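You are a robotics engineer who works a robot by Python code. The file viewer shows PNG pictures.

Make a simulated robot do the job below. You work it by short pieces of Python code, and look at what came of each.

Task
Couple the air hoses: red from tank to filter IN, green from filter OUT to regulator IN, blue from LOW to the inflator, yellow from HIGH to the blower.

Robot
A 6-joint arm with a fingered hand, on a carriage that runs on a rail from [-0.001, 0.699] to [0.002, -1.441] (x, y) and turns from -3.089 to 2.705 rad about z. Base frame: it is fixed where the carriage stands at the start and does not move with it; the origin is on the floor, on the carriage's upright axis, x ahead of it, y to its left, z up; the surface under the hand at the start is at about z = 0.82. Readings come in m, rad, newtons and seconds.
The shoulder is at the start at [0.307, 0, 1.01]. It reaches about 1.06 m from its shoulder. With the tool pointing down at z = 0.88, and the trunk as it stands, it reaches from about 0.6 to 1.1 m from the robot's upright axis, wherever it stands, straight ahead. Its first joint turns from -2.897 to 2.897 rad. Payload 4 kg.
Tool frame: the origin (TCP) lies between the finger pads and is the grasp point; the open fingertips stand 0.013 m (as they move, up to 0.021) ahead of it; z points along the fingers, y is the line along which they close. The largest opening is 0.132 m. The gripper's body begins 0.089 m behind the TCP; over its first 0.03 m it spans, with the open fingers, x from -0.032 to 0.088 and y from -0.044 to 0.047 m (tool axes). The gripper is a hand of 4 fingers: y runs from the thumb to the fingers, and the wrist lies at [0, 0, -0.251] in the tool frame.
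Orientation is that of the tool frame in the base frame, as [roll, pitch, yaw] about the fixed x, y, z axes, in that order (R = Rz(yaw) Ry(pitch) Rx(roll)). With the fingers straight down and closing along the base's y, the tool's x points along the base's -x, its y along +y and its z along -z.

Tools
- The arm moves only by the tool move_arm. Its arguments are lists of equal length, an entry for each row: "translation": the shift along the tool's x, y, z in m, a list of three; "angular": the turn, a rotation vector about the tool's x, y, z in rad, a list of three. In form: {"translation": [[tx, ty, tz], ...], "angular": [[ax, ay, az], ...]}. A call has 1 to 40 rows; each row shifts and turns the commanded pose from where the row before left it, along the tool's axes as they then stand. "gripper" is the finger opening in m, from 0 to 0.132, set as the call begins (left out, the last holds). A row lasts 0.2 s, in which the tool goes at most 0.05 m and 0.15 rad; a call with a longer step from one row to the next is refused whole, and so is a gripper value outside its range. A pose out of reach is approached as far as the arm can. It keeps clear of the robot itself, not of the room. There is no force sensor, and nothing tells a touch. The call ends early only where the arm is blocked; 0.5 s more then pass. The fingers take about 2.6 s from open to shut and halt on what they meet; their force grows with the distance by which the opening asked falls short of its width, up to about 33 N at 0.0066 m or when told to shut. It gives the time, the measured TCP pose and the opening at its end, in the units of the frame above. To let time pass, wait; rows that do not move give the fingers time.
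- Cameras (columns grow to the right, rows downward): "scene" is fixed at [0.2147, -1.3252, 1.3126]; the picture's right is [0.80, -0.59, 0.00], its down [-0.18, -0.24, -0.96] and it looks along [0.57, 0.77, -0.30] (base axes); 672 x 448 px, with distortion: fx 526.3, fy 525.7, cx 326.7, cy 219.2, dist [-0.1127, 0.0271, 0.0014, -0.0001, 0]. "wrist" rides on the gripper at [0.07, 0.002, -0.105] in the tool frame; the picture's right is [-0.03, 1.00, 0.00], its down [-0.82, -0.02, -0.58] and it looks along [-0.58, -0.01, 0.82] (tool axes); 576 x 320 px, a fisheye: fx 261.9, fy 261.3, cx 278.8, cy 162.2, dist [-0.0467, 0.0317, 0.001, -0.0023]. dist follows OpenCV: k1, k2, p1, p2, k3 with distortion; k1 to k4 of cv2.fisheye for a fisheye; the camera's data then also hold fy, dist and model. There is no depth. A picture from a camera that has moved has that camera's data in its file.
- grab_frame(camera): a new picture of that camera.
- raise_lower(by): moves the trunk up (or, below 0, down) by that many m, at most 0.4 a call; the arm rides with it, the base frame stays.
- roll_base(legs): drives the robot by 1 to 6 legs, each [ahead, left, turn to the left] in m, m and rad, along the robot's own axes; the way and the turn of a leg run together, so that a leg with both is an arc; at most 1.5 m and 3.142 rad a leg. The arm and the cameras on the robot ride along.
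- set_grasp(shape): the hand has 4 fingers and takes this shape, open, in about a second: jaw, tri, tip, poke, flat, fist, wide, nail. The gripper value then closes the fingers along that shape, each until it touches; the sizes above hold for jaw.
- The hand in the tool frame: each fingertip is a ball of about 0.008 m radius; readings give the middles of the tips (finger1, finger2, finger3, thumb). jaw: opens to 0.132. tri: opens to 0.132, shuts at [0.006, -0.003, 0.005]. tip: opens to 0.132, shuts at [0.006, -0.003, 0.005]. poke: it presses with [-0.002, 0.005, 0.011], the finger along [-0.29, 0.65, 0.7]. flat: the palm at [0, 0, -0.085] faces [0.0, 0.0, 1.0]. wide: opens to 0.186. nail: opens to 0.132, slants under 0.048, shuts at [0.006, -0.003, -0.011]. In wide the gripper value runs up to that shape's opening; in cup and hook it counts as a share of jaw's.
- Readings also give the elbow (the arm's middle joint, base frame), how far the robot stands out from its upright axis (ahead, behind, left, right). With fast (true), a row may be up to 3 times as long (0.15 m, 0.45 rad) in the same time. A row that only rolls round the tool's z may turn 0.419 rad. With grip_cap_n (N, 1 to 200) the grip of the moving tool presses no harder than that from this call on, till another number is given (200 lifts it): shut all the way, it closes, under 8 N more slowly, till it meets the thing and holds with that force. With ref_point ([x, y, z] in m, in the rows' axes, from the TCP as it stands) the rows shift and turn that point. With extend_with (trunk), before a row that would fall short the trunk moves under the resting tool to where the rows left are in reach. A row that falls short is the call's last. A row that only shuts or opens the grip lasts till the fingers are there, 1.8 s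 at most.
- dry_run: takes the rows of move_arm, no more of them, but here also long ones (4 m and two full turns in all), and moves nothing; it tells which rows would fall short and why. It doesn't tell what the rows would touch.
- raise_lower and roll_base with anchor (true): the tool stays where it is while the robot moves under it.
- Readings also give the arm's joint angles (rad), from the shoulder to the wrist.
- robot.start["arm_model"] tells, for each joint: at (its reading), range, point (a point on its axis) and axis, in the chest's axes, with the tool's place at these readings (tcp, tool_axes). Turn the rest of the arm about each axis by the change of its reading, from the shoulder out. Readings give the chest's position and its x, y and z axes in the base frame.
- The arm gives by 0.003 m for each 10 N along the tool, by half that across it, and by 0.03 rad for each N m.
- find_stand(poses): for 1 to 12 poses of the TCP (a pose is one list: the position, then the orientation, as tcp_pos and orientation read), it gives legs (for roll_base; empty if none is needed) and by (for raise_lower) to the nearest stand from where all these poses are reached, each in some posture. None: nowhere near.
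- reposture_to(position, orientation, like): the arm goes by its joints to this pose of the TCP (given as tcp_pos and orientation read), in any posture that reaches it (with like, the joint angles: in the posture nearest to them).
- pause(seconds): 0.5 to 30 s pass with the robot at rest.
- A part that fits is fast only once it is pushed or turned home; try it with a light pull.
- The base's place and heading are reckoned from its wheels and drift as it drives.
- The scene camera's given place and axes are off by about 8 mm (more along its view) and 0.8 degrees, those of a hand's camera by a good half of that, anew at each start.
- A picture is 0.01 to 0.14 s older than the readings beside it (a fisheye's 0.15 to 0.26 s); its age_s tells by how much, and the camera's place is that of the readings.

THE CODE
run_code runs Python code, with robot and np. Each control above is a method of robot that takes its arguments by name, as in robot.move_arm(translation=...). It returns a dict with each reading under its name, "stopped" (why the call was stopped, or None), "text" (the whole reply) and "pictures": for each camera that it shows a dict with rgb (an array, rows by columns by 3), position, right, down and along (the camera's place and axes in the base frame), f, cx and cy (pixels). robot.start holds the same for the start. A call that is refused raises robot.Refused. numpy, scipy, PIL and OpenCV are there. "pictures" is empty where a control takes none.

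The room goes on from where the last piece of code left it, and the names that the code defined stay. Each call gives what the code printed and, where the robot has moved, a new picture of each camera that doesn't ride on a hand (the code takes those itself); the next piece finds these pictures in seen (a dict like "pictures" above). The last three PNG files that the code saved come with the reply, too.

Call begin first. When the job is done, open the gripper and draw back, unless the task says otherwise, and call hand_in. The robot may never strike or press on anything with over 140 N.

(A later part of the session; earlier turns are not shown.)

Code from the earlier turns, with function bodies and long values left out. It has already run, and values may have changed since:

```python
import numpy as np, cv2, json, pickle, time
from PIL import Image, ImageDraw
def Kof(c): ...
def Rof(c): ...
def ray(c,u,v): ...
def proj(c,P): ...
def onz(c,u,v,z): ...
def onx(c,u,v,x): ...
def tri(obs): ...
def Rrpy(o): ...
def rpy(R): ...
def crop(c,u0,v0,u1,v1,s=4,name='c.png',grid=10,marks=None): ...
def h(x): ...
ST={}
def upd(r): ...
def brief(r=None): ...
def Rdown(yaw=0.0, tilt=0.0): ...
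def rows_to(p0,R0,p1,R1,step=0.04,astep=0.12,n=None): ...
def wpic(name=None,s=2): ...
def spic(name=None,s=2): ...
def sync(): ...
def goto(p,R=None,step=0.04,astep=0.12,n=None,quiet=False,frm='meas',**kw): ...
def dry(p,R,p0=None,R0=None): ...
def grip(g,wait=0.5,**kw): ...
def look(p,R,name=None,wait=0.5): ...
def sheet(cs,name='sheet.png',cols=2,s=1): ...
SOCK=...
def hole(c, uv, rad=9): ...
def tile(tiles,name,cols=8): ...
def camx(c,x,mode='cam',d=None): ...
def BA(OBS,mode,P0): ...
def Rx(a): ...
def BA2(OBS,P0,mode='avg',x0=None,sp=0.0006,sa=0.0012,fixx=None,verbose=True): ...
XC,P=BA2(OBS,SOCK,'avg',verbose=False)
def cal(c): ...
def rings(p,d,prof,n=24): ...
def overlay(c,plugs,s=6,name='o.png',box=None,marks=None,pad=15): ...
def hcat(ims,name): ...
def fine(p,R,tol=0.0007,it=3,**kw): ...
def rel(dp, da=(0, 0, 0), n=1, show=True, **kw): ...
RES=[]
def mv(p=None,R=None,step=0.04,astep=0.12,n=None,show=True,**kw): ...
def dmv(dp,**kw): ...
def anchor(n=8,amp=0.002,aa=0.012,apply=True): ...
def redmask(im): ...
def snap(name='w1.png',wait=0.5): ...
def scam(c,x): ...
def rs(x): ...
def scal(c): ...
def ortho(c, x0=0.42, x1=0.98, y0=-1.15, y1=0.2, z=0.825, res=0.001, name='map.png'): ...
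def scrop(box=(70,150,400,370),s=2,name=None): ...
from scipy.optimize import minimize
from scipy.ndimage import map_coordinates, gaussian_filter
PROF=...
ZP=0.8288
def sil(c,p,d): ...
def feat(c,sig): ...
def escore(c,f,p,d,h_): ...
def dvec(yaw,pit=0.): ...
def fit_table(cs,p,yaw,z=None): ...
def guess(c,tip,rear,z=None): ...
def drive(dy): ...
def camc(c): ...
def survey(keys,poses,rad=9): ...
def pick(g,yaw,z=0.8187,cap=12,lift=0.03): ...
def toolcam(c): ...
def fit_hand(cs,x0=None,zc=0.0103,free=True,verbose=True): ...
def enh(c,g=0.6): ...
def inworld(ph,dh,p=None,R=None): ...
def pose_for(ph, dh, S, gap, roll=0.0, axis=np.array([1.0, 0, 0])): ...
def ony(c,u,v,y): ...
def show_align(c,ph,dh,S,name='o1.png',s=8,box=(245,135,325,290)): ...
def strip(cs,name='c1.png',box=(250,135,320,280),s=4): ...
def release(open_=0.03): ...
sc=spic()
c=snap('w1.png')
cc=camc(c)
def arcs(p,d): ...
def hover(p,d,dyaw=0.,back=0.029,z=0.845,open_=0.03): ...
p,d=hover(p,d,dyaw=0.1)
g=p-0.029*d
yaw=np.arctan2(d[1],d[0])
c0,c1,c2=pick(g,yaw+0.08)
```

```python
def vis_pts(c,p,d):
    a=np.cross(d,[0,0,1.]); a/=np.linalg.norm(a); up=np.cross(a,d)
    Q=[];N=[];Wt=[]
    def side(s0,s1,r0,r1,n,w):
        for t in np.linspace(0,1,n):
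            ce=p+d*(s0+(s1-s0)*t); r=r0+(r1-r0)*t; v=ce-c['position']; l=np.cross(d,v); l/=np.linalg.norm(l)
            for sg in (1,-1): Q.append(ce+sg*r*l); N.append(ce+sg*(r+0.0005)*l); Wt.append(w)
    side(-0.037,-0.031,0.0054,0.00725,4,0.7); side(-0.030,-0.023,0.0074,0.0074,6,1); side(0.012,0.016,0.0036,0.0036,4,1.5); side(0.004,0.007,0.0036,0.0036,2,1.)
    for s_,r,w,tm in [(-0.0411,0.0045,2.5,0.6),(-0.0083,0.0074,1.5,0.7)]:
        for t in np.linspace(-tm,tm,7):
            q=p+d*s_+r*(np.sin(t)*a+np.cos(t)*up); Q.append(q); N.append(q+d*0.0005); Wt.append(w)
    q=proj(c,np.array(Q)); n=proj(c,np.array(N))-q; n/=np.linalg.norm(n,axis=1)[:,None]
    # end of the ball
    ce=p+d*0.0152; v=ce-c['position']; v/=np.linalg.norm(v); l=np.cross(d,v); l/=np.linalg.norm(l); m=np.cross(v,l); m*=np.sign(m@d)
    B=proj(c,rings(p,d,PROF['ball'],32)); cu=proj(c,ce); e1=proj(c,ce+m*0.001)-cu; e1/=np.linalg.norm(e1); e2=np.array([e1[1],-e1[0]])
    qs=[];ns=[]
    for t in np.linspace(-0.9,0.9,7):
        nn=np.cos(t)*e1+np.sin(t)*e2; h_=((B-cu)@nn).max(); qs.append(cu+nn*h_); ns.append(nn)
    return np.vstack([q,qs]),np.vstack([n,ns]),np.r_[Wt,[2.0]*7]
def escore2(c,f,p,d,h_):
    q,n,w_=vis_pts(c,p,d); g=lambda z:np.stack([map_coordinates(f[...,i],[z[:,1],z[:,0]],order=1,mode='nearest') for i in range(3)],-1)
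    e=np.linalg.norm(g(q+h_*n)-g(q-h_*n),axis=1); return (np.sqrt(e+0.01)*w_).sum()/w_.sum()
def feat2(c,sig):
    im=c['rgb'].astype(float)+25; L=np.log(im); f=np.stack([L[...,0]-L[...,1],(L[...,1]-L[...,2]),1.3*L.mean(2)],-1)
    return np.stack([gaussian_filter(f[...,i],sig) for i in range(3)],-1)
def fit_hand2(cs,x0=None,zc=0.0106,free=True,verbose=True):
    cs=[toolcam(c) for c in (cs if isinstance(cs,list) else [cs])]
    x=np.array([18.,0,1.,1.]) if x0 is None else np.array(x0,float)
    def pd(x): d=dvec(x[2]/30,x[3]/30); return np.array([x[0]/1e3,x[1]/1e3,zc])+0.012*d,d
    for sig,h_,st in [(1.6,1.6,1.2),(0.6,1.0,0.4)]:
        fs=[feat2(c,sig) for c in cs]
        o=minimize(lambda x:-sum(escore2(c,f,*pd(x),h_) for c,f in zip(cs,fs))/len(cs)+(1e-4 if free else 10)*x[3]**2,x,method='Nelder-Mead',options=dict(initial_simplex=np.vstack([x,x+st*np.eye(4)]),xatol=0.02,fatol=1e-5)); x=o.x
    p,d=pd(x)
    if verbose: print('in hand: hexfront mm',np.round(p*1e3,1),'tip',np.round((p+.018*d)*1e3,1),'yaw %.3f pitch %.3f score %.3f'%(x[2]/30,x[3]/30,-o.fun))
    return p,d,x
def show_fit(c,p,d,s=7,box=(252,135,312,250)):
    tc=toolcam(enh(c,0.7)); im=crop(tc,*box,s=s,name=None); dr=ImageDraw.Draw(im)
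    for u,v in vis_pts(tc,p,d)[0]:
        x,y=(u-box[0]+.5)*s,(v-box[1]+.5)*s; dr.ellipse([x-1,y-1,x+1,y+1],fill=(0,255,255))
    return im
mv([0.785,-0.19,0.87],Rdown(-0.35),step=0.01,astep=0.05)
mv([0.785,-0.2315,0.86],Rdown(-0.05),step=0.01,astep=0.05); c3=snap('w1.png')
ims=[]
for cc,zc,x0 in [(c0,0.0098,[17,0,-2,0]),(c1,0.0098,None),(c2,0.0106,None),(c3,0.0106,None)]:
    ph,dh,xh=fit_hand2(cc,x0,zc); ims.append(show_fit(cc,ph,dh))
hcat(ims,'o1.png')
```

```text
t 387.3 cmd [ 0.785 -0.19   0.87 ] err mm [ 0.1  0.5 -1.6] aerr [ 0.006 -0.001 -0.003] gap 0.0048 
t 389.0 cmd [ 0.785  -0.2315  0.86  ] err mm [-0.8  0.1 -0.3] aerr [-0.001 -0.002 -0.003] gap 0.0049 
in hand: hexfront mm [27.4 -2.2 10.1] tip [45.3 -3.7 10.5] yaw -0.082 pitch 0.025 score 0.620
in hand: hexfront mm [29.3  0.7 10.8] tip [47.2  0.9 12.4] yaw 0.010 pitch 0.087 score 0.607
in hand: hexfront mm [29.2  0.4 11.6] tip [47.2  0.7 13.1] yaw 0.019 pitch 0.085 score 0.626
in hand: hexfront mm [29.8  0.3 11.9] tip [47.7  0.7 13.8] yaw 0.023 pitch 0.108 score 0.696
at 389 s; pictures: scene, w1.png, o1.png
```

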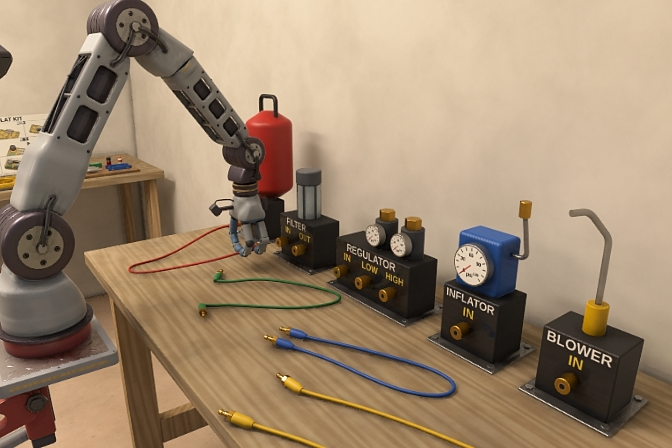

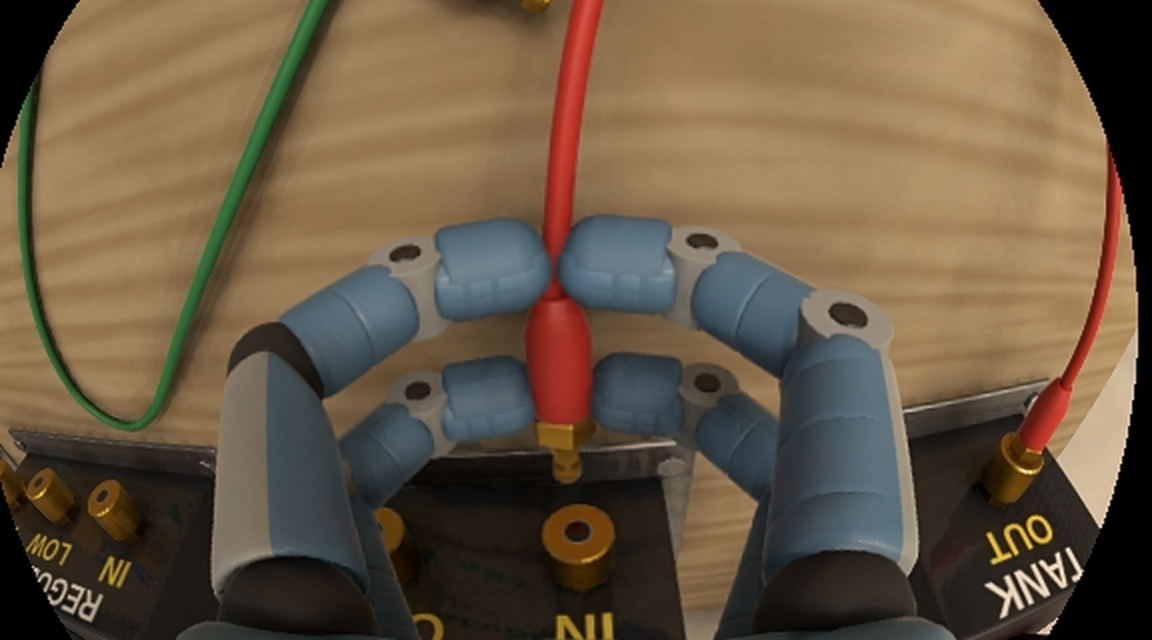

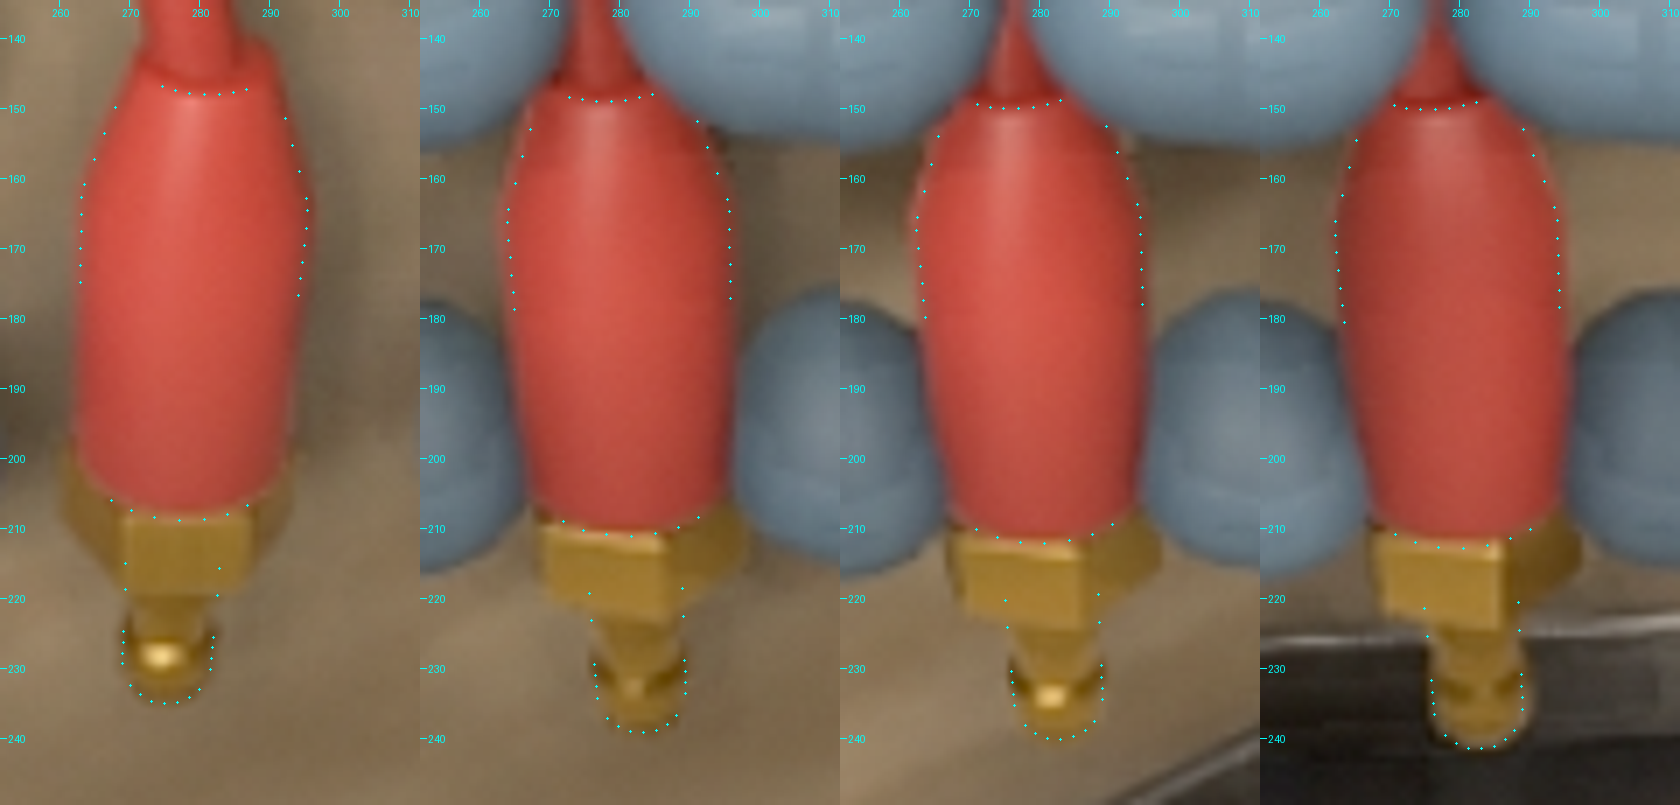

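```python
INS={}
def setup(key,ph,dh,roll=0.,keep=0.025):
    yaw=np.arctan2(dh[1],dh[0]); pit=np.arcsin(dh[2]); d2=dvec(yaw,pit-np.clip(pit,-keep,keep))
    INS.update(key=key,ph=ph,dh=dh,ph2=ph+0.018*dh-0.018*d2,dh2=d2,roll=roll,S=np.array(SOCK[key],float))
def at(gap,step=0.003,show=True):
    P,R=pose_for(INS['ph2'],INS['dh2'],INS['S'],gap,roll=INS['roll']); return mv(P,R,step=step,astep=0.05,show=show)
def hole_err(c,apply=True):
    cm=dict(c); cm['tp']=c['cp']; cm['tR']=c['cR']; cc=camx(cm,XC,'tcp'); uv=proj(cc,INS['S']); b=hole(c,uv,9)
    if b is None: print('no hole'); return
    q=onx(cc,*b[0],INS['S'][0]); e=q-INS['S']; print('hole px',b[0],'expected',uv,'area',b[2],'-> mm',np.round(e*1e3,2))
    if apply: INS['S']=INS['S']+e*np.array([0,1,0.7])
    return e
def align():
    at(0.03,step=0.008,show=False); anchor(6); at(0.02,show=False); c=snap(None); hole_err(c,False)
    at(0.012); c=snap(None); hole_err(c)
    at(0.010); c=snap('w1.png'); hole_err(c,False); return c
ph=np.array([0.0296,0.0004,0.0118]); dh=dvec(0.022,0.095)
setup('fIN',ph,dh)
c=align(); cs=[c]
for gap in [0.003,-0.002,-0.006]: at(gap); cs.append(snap(None))
strip(cs,s=5)
```

```text
anchor mean mm [-0.48  0.61 -1.08] rad [-0.001  -0.005  -0.0009] sd [0.6  0.8  0.84] [0.0012 0.0016 0.0029]
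hole px [285.2452 258.0549] expected [284.4555 258.4529] area 157.6875 -> mm [ 0.   0.5 -0.3]
t 396.0 cmd [ 0.8075 -0.2313  0.8604] err mm [ 0.3  0.6 -0.2] aerr [0.005 0.003 0.003] gap 0.0047 
hole px [283.785  249.3474] expected [283.9312 250.7678] area 181.9375 -> mm [ 0.   -0.08 -1.15]
t 396.9 cmd [ 0.8095 -0.2314  0.8596] err mm [ 1.4  0.1 -0.3] aerr [0.005 0.003 0.003] gap 0.0047 
hole px [284.2228 246.9558] expected [283.7936 248.7494] area 201.0 -> mm [ 0.    0.28 -1.43]
t 398.3 cmd [ 0.8165 -0.2314  0.8596] err mm [-0.1  0.8  1.1] aerr [0.005 0.003 0.003] gap 0.0046 
t 399.5 cmd [ 0.8215 -0.2314  0.8596] err mm [-0.3  0.4  0.5] aerr [0.005 0.003 0.003] gap 0.0046 
t 400.7 cmd [ 0.8255 -0.2314  0.8596] err mm [ 0.4  0.3 -0.1] aerr [0.003 0.004 0.003] gap 0.0046
at 401 s; pictures: scene, w1.png, c1.png
```

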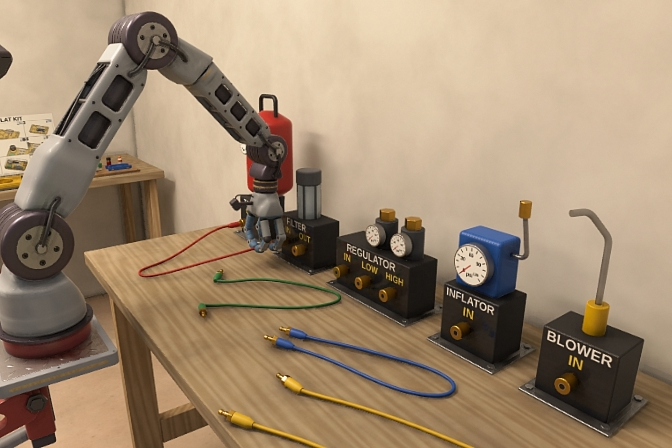

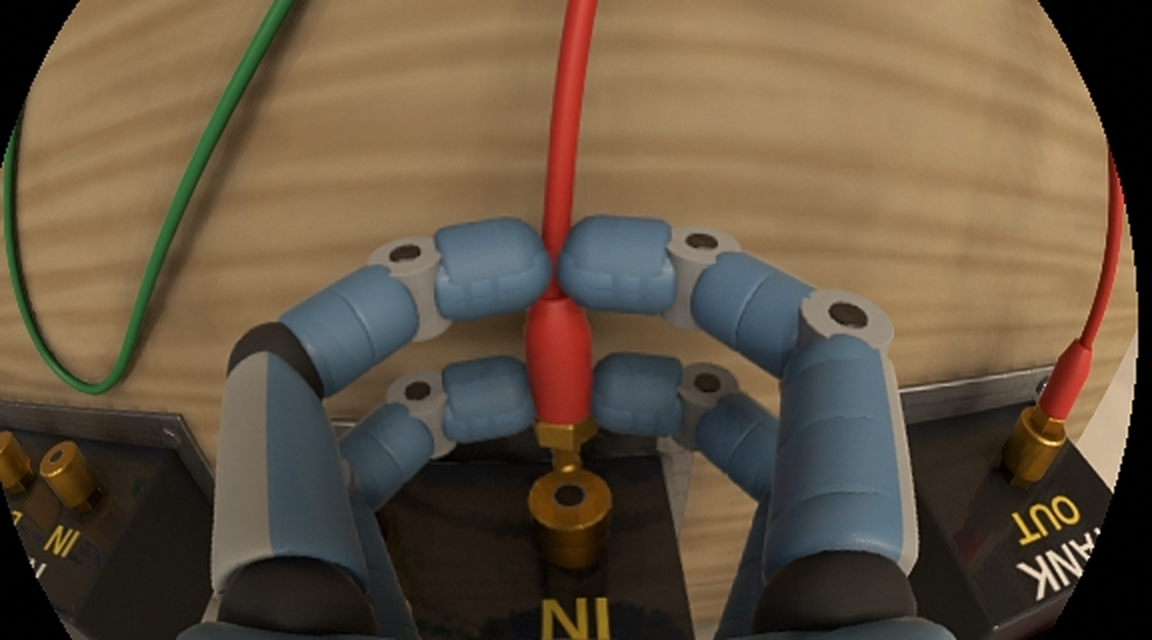

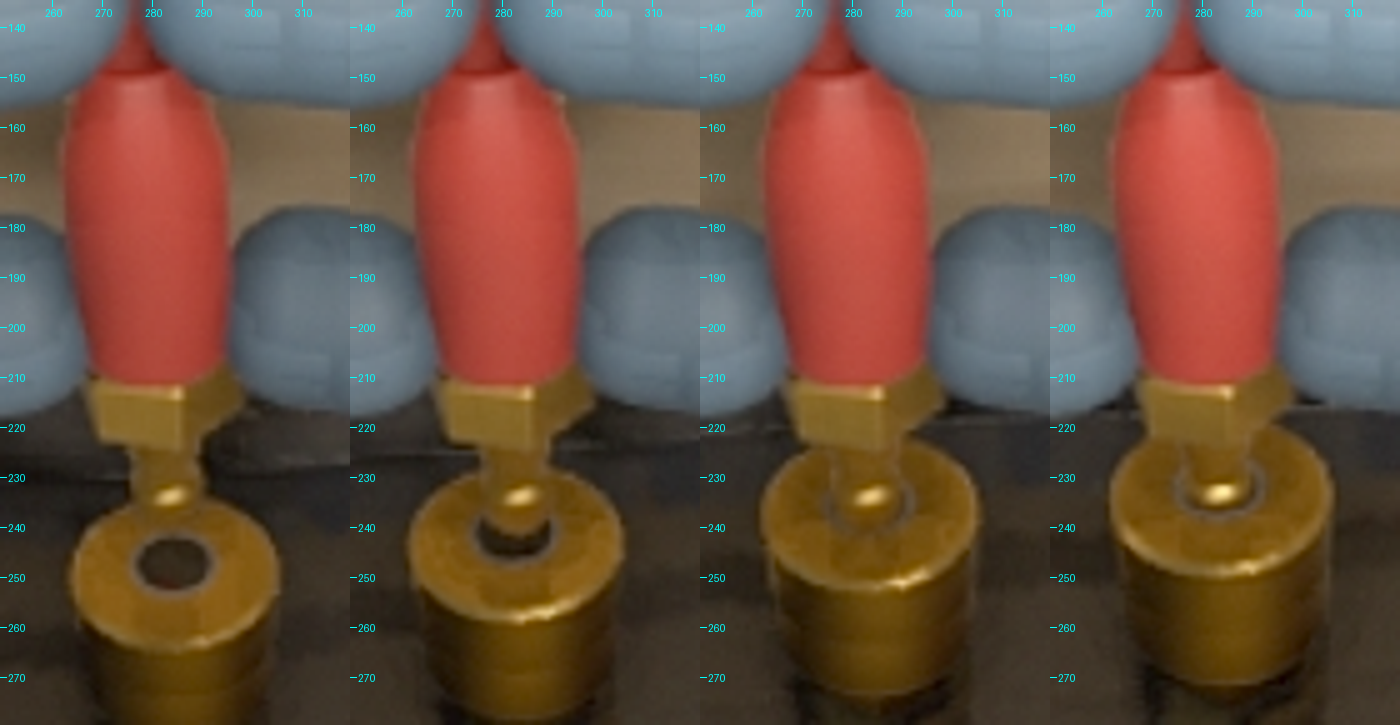

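```python
def sock_shift(a,b):
    A=cv2.cvtColor(a['rgb'],cv2.COLOR_RGB2GRAY).astype(np.float32)[228:300,250:320]; B=cv2.cvtColor(b['rgb'],cv2.COLOR_RGB2GRAY).astype(np.float32)[228:300,250:320]
    M=np.eye(2,3,dtype=np.float32)
    try: cv2.findTransformECC(A,B,M,cv2.MOTION_TRANSLATION)
    except Exception as e: return np.array([np.nan,np.nan])
    return M[:,2]
def push_home():
    cs=[]
    for gap in [-0.009,-0.012,-0.015]: at(gap)
    cs.append(snap(None)); grip(0.0,wait=0.5,grip_cap_n=20)
    for gap in [-0.018,-0.020,-0.022,-0.024,-0.0255,-0.027]:
        at(gap); cs.append(snap(None)); sh=sock_shift(cs[-2],cs[-1]); print('    socket shift px',sh)
        if gap<-0.023 and (abs(sh[1])<0.4 or RES[-1][0]<-0.0075): break
    INS['seat']=gap-RES[-1][0]; print('seat gap est',INS['seat'])
    strip(cs,s=3)
    return cs
def pull_test(seat):
    cs=[]
    for gap in [seat,seat+0.003,seat]: at(gap); cs.append(snap(None))
    print('shift on pull',sock_shift(cs[0],cs[1]),'back',sock_shift(cs[0],cs[2])); strip(cs,'c2.png',s=4)
cs=push_home()
```

```text
t 401.7 cmd [ 0.8285 -0.2314  0.8596] err mm [-0.1 -1.   0. ] aerr [0.003 0.004 0.003] gap 0.0046 
t 402.2 cmd [ 0.8315 -0.2314  0.8596] err mm [-1.1 -0.6 -0.6] aerr [0.003 0.001 0.003] gap 0.0046 
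t 402.7 cmd [ 0.8345 -0.2314  0.8596] err mm [-2.4 -0.3 -1.8] aerr [0.003 0.001 0.003] gap 0.0046 
gap 0.0041 [[0.0177, 0.0072, -0.0113], [-0.0177, 0.0122, -0.0121], [-0.0175, -0.013, -0.0117], [0.0191, -0.0086, -0.011]]
t 404.8 cmd [ 0.8375 -0.2314  0.8596] err mm [-4.4  0.4 -0.4] aerr [0.005 0.005 0.003] gap 0.0041 
    socket shift px [-0.2063 -1.5289]
t 405.8 cmd [ 0.8395 -0.2314  0.8596] err mm [-4.3 -0.5 -0.7] aerr [0.005 0.005 0.003] gap 0.0041 
    socket shift px [-0.1049 -0.8694]
t 406.9 cmd [ 0.8415 -0.2314  0.8596] err mm [-2.5 -1.  -0.3] aerr [0.005 0.004 0.003] gap 0.0041 
    socket shift px [-0.4126 -3.5384]
t 408.0 cmd [ 0.8435 -0.2314  0.8596] err mm [-4.1 -0.9 -1.5] aerr [0.005 0.005 0.003] gap 0.0041 
    socket shift px [-0.2281 -2.306 ]
t 409.1 cmd [ 0.845  -0.2314  0.8596] err mm [-5.3 -0.8 -1.8] aerr [0.005 0.005 0.003] gap 0.0041 
    socket shift px [-0.0725 -0.0161]
seat gap est -0.020204110965395237
at 410 s; pictures: scene, c1.png
```

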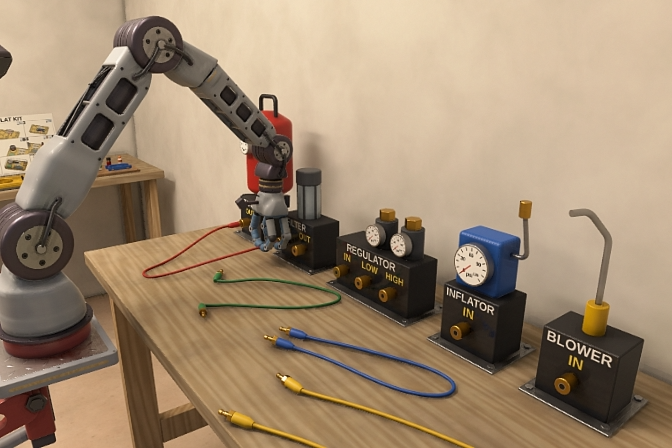

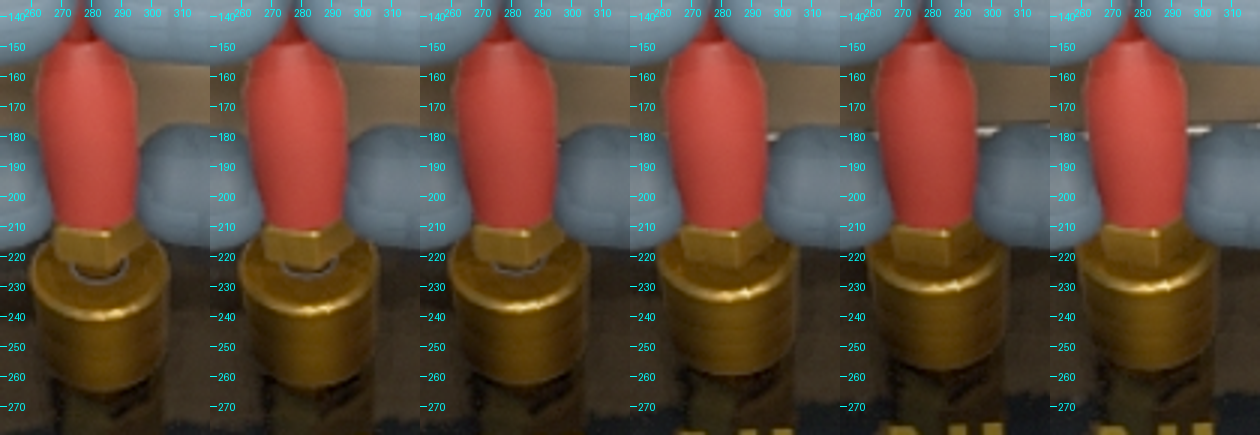

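```python
pull_test(INS['seat']); release()
mv([0.80,-0.13,0.93],Rdown(0),gripper=0.04); c=snap('w1.png')
```

```text
t 410.1 cmd [ 0.8397 -0.2314  0.8596] err mm [-0.8 -0.8 -1.6] aerr [ 0.002 -0.001  0.001] gap 0.0041 
t 411.2 cmd [ 0.8367 -0.2314  0.8596] err mm [ 2.6  1.  -0.5] aerr [0.006 0.001 0.004] gap 0.0041 
t 412.1 cmd [ 0.8397 -0.2314  0.8596] err mm [-0.2  0.9 -0.5] aerr [0.004 0.003 0.004] gap 0.0041 
shift on pull [-0.2209  0.647 ] back [-0.0674  0.3424]
gap 0.0314 [[0.0177, 0.0226, -0.0112], [-0.0179, 0.0231, -0.0113], [-0.0179, -0.023, -0.0113], [0.0189, -0.0227, -0.0119]]
t 418.3 cmd [ 0.8  -0.13  0.93] err mm [-0.1  0.9 -1.5] aerr [-0.006  0.006  0.001] gap 0.0387
at 419 s; pictures: scene, c2.png, w1.png
```

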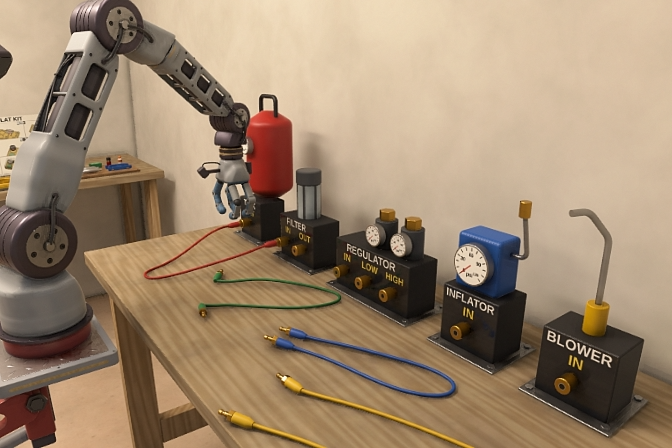

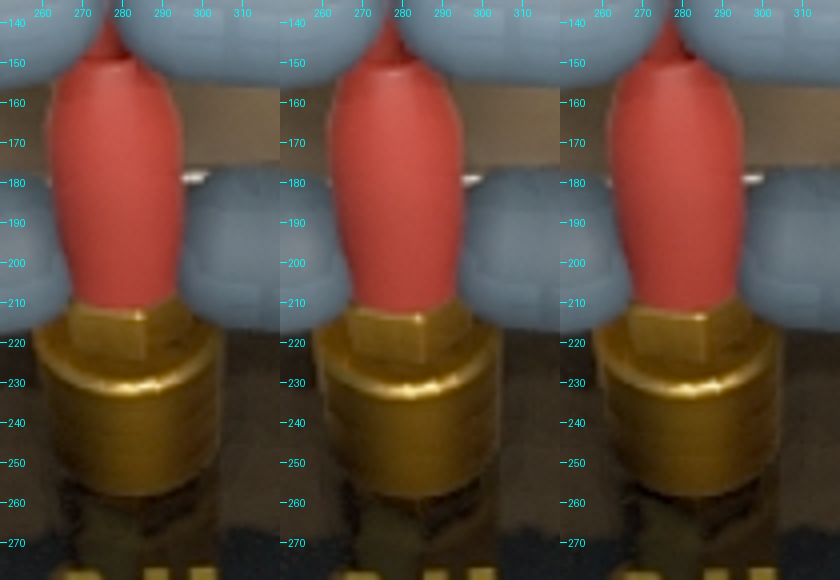

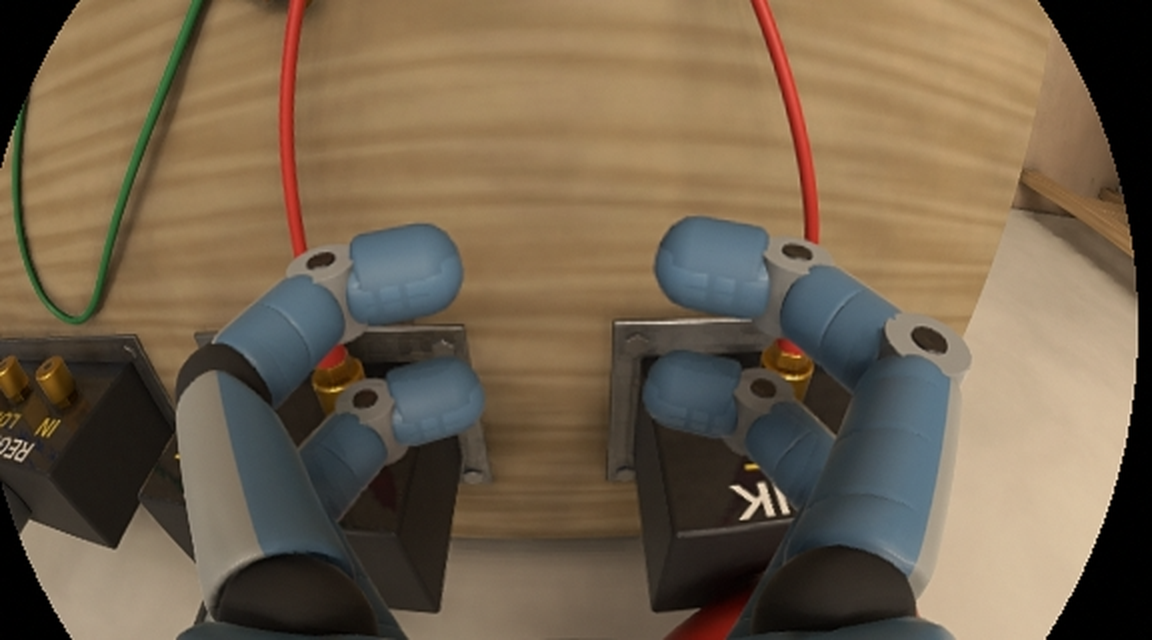

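```python
mv([0.72,-0.35,0.98],Rdown(0)); mv([0.72,-0.60,0.98],Rdown(0))
drive(0.17)
c=snap('w2.png')
mv([0.79,-0.51,0.88],Rdown(0),gripper=0.03); c=snap('w1.png')
ortho(camc(c),0.70,0.90,-0.62,-0.38,z=0.824,res=0.0003,name='map.png')
```

```text
t 420.6 cmd [ 0.72 -0.35  0.98] err mm [ 2.1 -1.5  0.4] aerr [0.003 0.001 0.001] gap 0.0387 
t 422.4 cmd [ 0.72 -0.6   0.98] err mm [-1.3 -1.3 -0.7] aerr [0.005 0.003 0.001] gap 0.0387 
t 424.0 p [0.7191, -0.4281, 0.9781] o [3.141, -0.003, -3.139] gap 0.0387 stopped None q [0.646, 0.328, 0.0, 1.812, -0.002, 1.004, -2.208]
[0.0025, -0.1243, 0.012]
anchor mean mm [-0.05 -0.22  0.23] rad [-0.0006 -0.0003  0.0019] sd [0.62 0.69 0.53] [0.0013 0.0008 0.0016]
t 429.0 cmd [ 0.79 -0.51  0.88] err mm [ 1.7  0.7 -0.1] aerr [-0.001  0.004  0.004] gap 0.0284
at 429 s; pictures: scene, w2.png, w1.png, map.png
```

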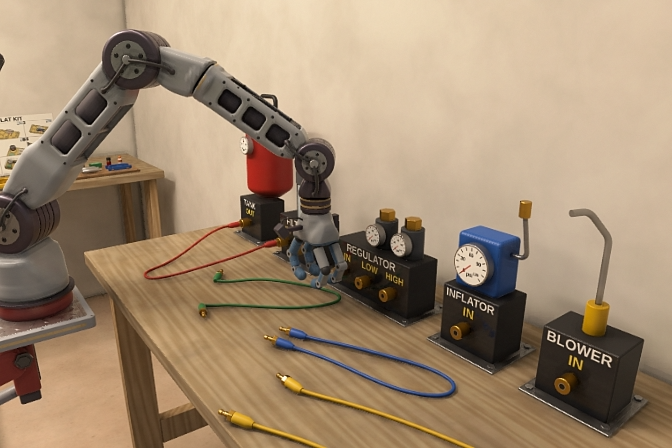

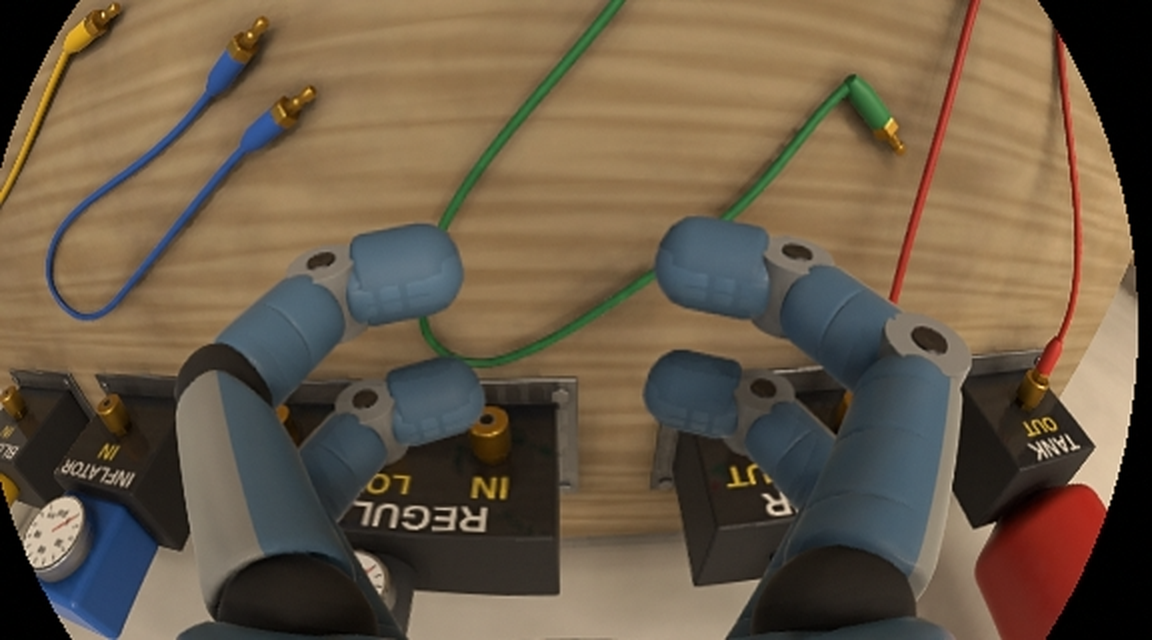

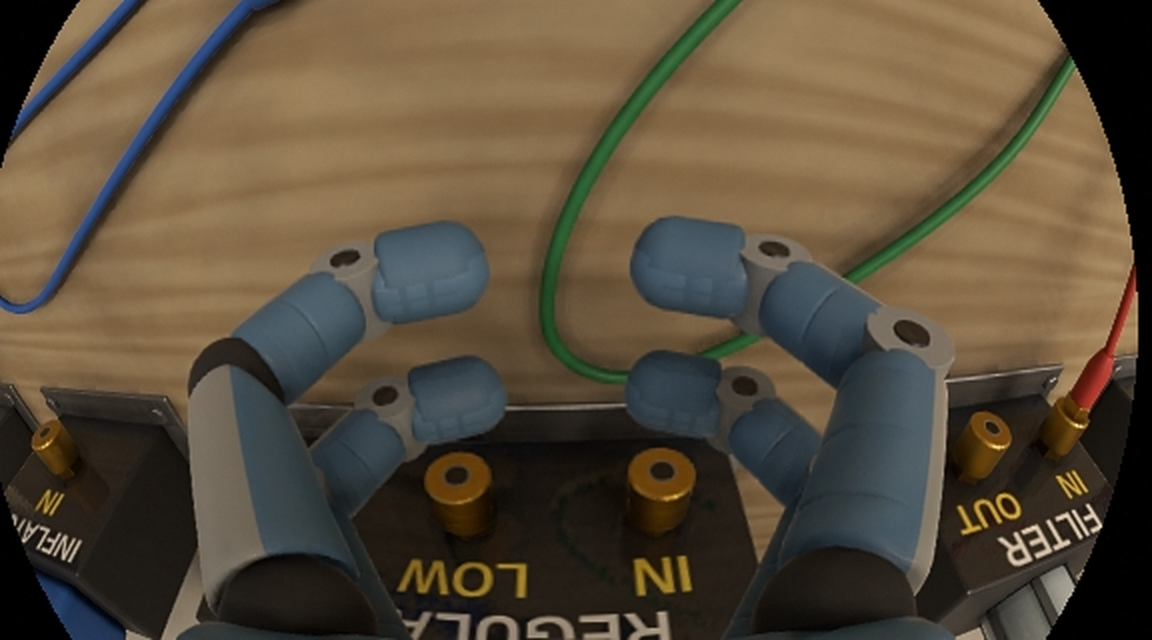

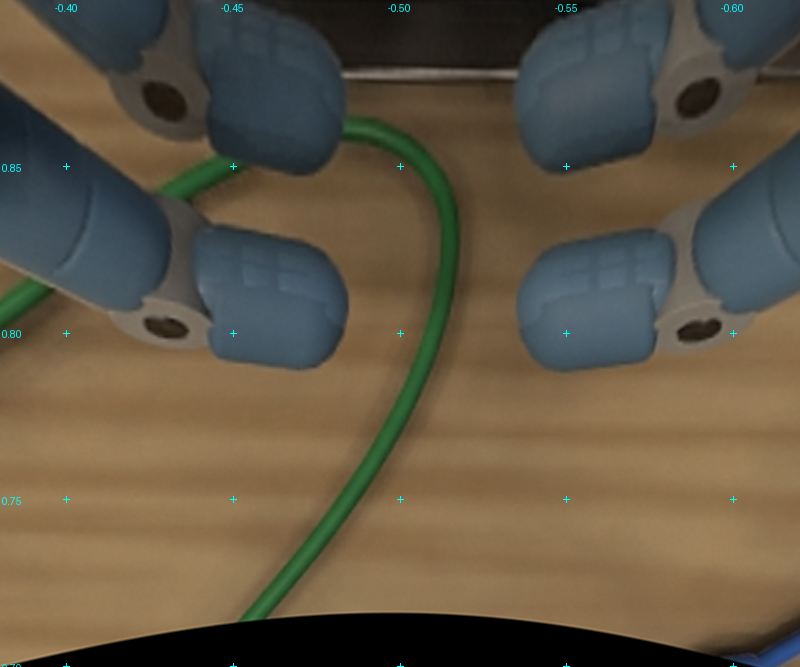

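```python
mv([0.812,-0.512,0.84],Rdown(-0.15),step=0.012,show=False); mv([0.812,-0.512,0.826],step=0.007,show=False); mv([0.812,-0.512,0.8187]); c0=snap(None)
grip(0.0,wait=1.0,grip_cap_n=8); dmv([-0.01,0,0.02],step=0.007); c1=snap(None)
sheet([c0,c1])
```

```text
t 432.1 cmd [ 0.812  -0.512   0.8187] err mm [ 0.2 -1.1  0.8] aerr [-0.003 -0.002 -0.002] gap 0.0285 
gap 0.0002 [[0.0184, 0.0082, -0.0102], [-0.0185, 0.0079, -0.0096], [-0.0171, -0.0082, -0.0093], [0.0195, -0.0069, -0.0098]]
t 437.0 cmd [ 0.802  -0.512   0.8387] err mm [ 0.2 -0.2 -0.9] aerr [-0.003 -0.002 -0.002] gap 0.0002
at 438 s; pictures: scene, sheet.png
```

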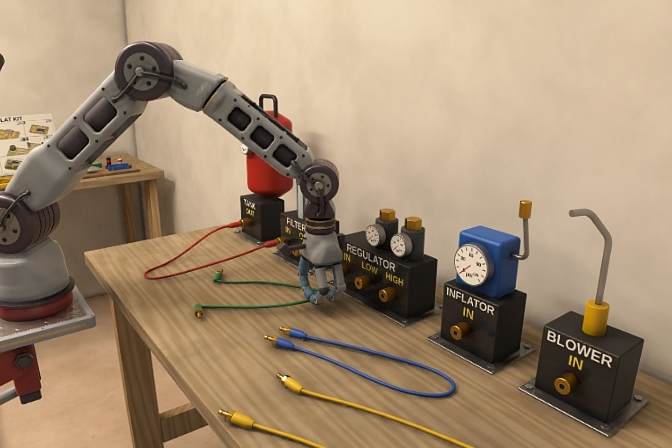

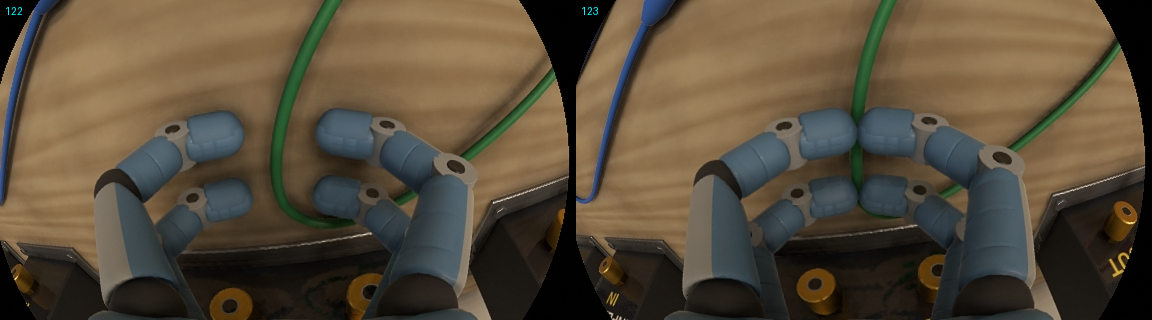

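```python
ims=[]; B=(130,150,430,380)
mv([0.785,-0.58,0.87],Rdown(-0.4),step=0.01,astep=0.04); ims.append(scrop(B)); ca=snap(None)
mv([0.75,-0.61,0.94],Rdown(-0.8),step=0.01,astep=0.04); ims.append(scrop(B)); cb=snap(None)
tile(ims,'c1.png',2); sheet([ca,cb])
```

```text
t 439.5 cmd [ 0.785 -0.58   0.87 ] err mm [-0.5  1.9  1.3] aerr [0.004 0.002 0.   ] gap 0.0002 
t 442.4 cmd [ 0.75 -0.61  0.94] err mm [-1.4  0.9  1.4] aerr [-0.    -0.004  0.003] gap 0.0002
at 443 s; pictures: scene, c1.png, sheet.png
```

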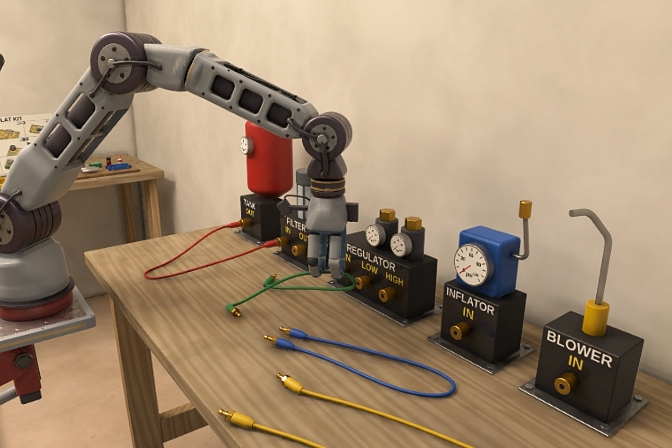

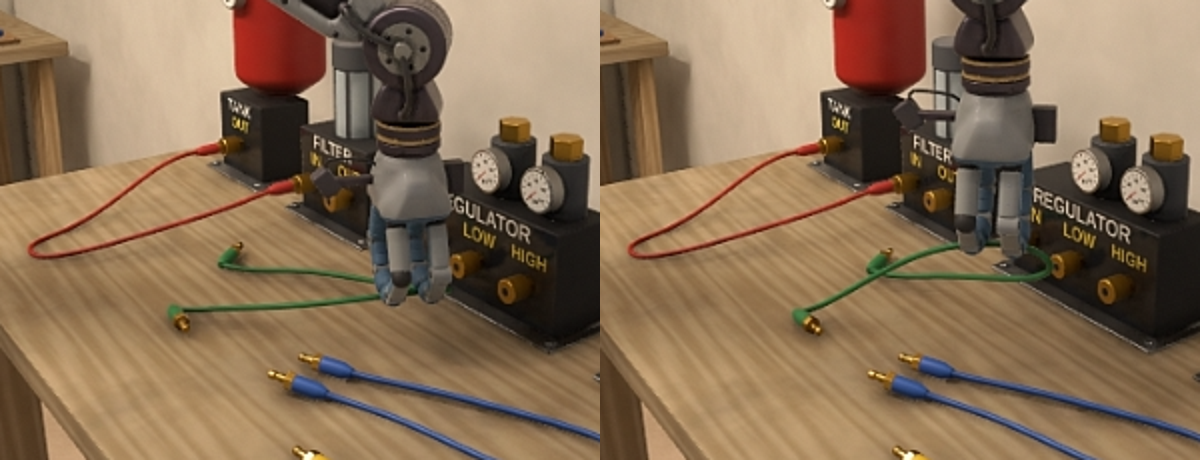

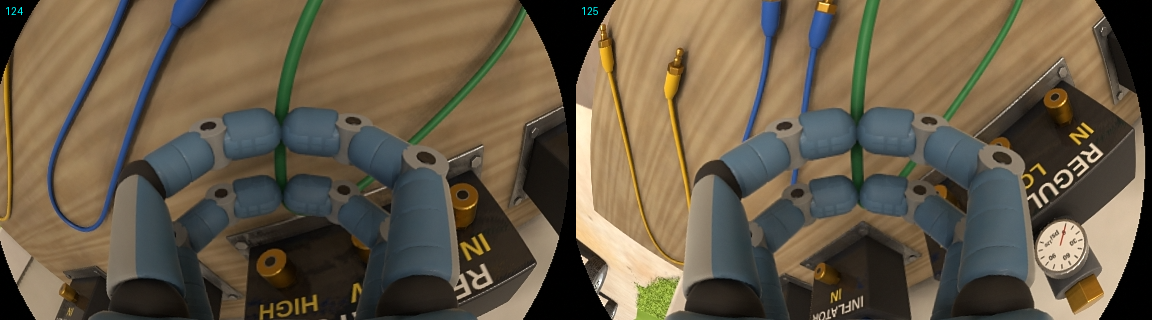

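```python
ims=[]; B=(130,60,430,380)
grip(0.0,wait=0.5,grip_cap_n=12)
mv([0.70,-0.56,1.04],Rdown(-1.2),step=0.01,astep=0.04); ims.append(scrop(B))
mv([0.67,-0.50,1.13],Rdown(-1.7),step=0.01,astep=0.04); upd(robot.pause(seconds=1)); ims.append(scrop(B)); cb=snap()
tile(ims,'c1.png',2)
```

```text
gap 0.0002 [[0.0184, 0.0082, -0.0102], [-0.0185, 0.0079, -0.0096], [-0.0171, -0.0082, -0.0093], [0.0195, -0.0069, -0.0098]]
t 447.1 cmd [ 0.7  -0.56  1.04] err mm [-0.7  0.8  0.3] aerr [-0.002  0.002  0.001] gap 0.0002 
t 450.4 cmd [ 0.67 -0.5   1.13] err mm [-0.5  1.3 -0.3] aerr [-0.001 -0.001 -0.002] gap 0.0002
at 452 s; pictures: scene, w1.png, c1.png
```

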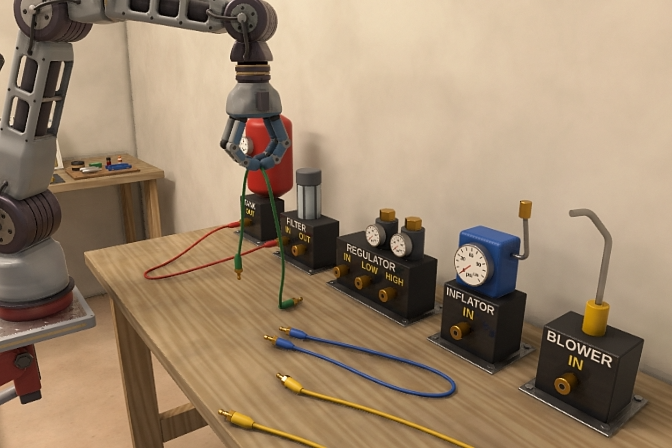

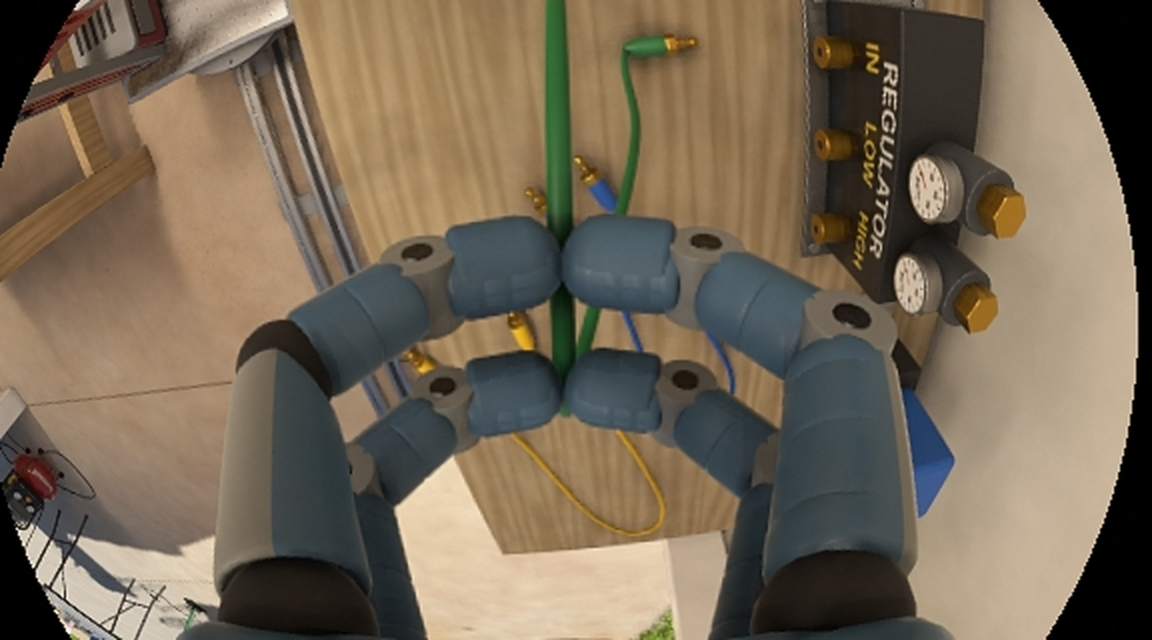

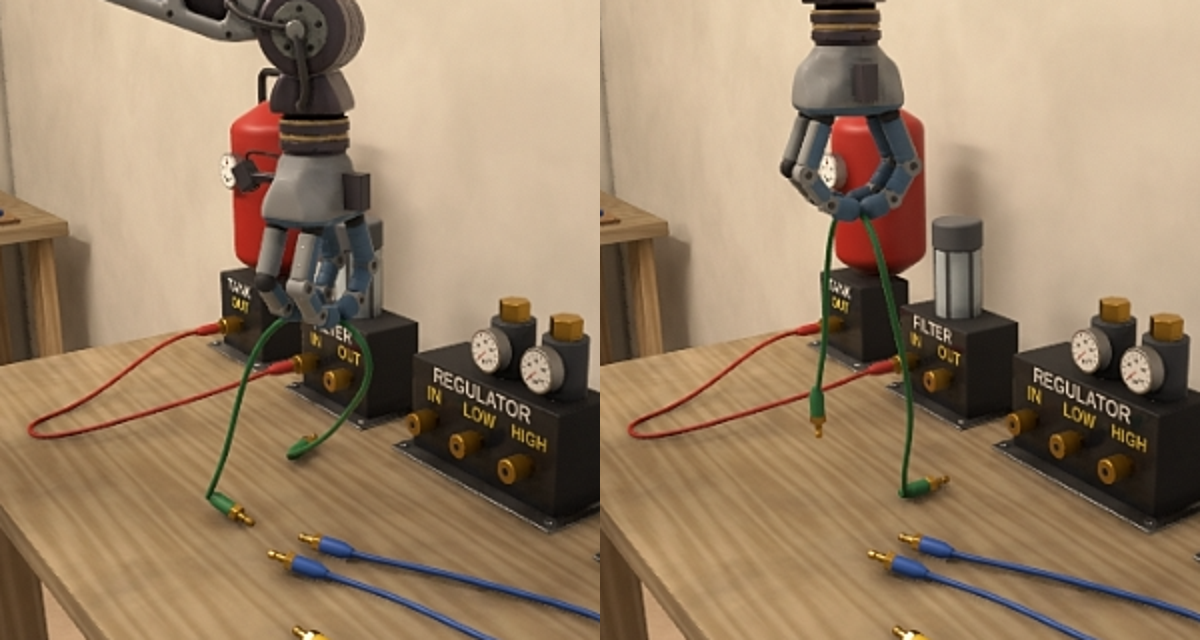

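```python
ims=[]; B=(130,60,430,380)
mv([0.68,-0.49,1.18],Rdown(-1.7),step=0.01); 
mv([0.78,-0.46,1.18],Rdown(-1.8),step=0.007,astep=0.04); upd(robot.pause(seconds=2)); ims.append(scrop(B))
mv([0.70,-0.46,1.11],Rdown(-1.9),step=0.008,astep=0.04); ims.append(scrop(B))
mv([0.61,-0.46,1.04],Rdown(-2.1),step=0.008,astep=0.04); ims.append(scrop(B))
tile(ims,'c1.png',3)
```

```text
t 457.1 cmd [ 0.68 -0.49  1.18] err mm [-0.7  1.   0.1] aerr [ 0.001 -0.002 -0.002] gap 0.0002 
t 460.7 cmd [ 0.78 -0.46  1.18] err mm [-1.2  1.1 -0.3] aerr [ 0.002 -0.004 -0.001] gap 0.0002 
t 466.2 cmd [ 0.7  -0.46  1.11] err mm [-1.4  3.1  0.5] aerr [-0.003 -0.002  0.001] gap 0.0002 
t 469.8 cmd [ 0.61 -0.46  1.04] err mm [-2.1  0.5 -1. ] aerr [-0.004 -0.002  0.003] gap 0.0002
at 470 s; pictures: scene, c1.png
```

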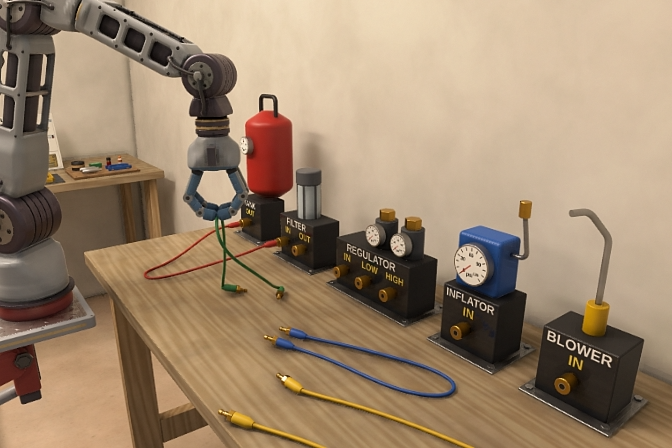

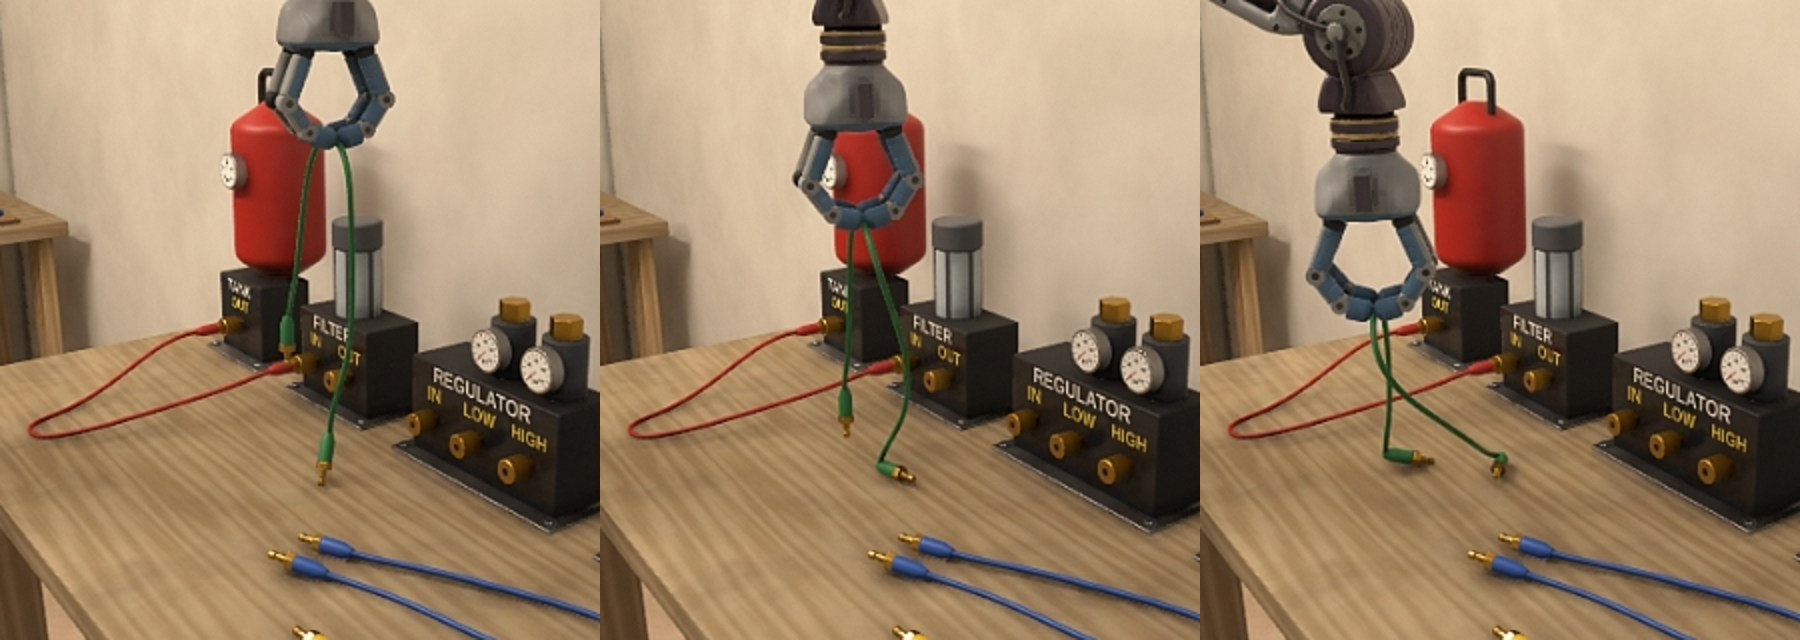

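```python
ims=[]; B=(130,100,430,400)
mv([0.53,-0.47,1.03],Rdown(-2.1),step=0.008,astep=0.04); ims.append(scrop(B))
mv([0.51,-0.47,0.94],Rdown(-2.25),step=0.008,astep=0.04); ims.append(scrop(B))
mv([0.52,-0.47,0.85],Rdown(-2.35),step=0.008,astep=0.04); ims.append(scrop(B))
tile(ims,'c1.png',3); c=snap()
```

```text
t 472.7 cmd [ 0.53 -0.47  1.03] err mm [-1.5  0.6 -0.2] aerr [-0.004 -0.002  0.003] gap 0.0002 
t 475.7 cmd [ 0.51 -0.47  0.94] err mm [-0.7  1.  -0.6] aerr [ 0.001 -0.004 -0.001] gap 0.0002 
t 478.6 cmd [ 0.52 -0.47  0.85] err mm [-1.2  0.8 -0.1] aerr [ 0.    -0.003  0.004] gap 0.0002
at 480 s; pictures: scene, c1.png, w1.png
```

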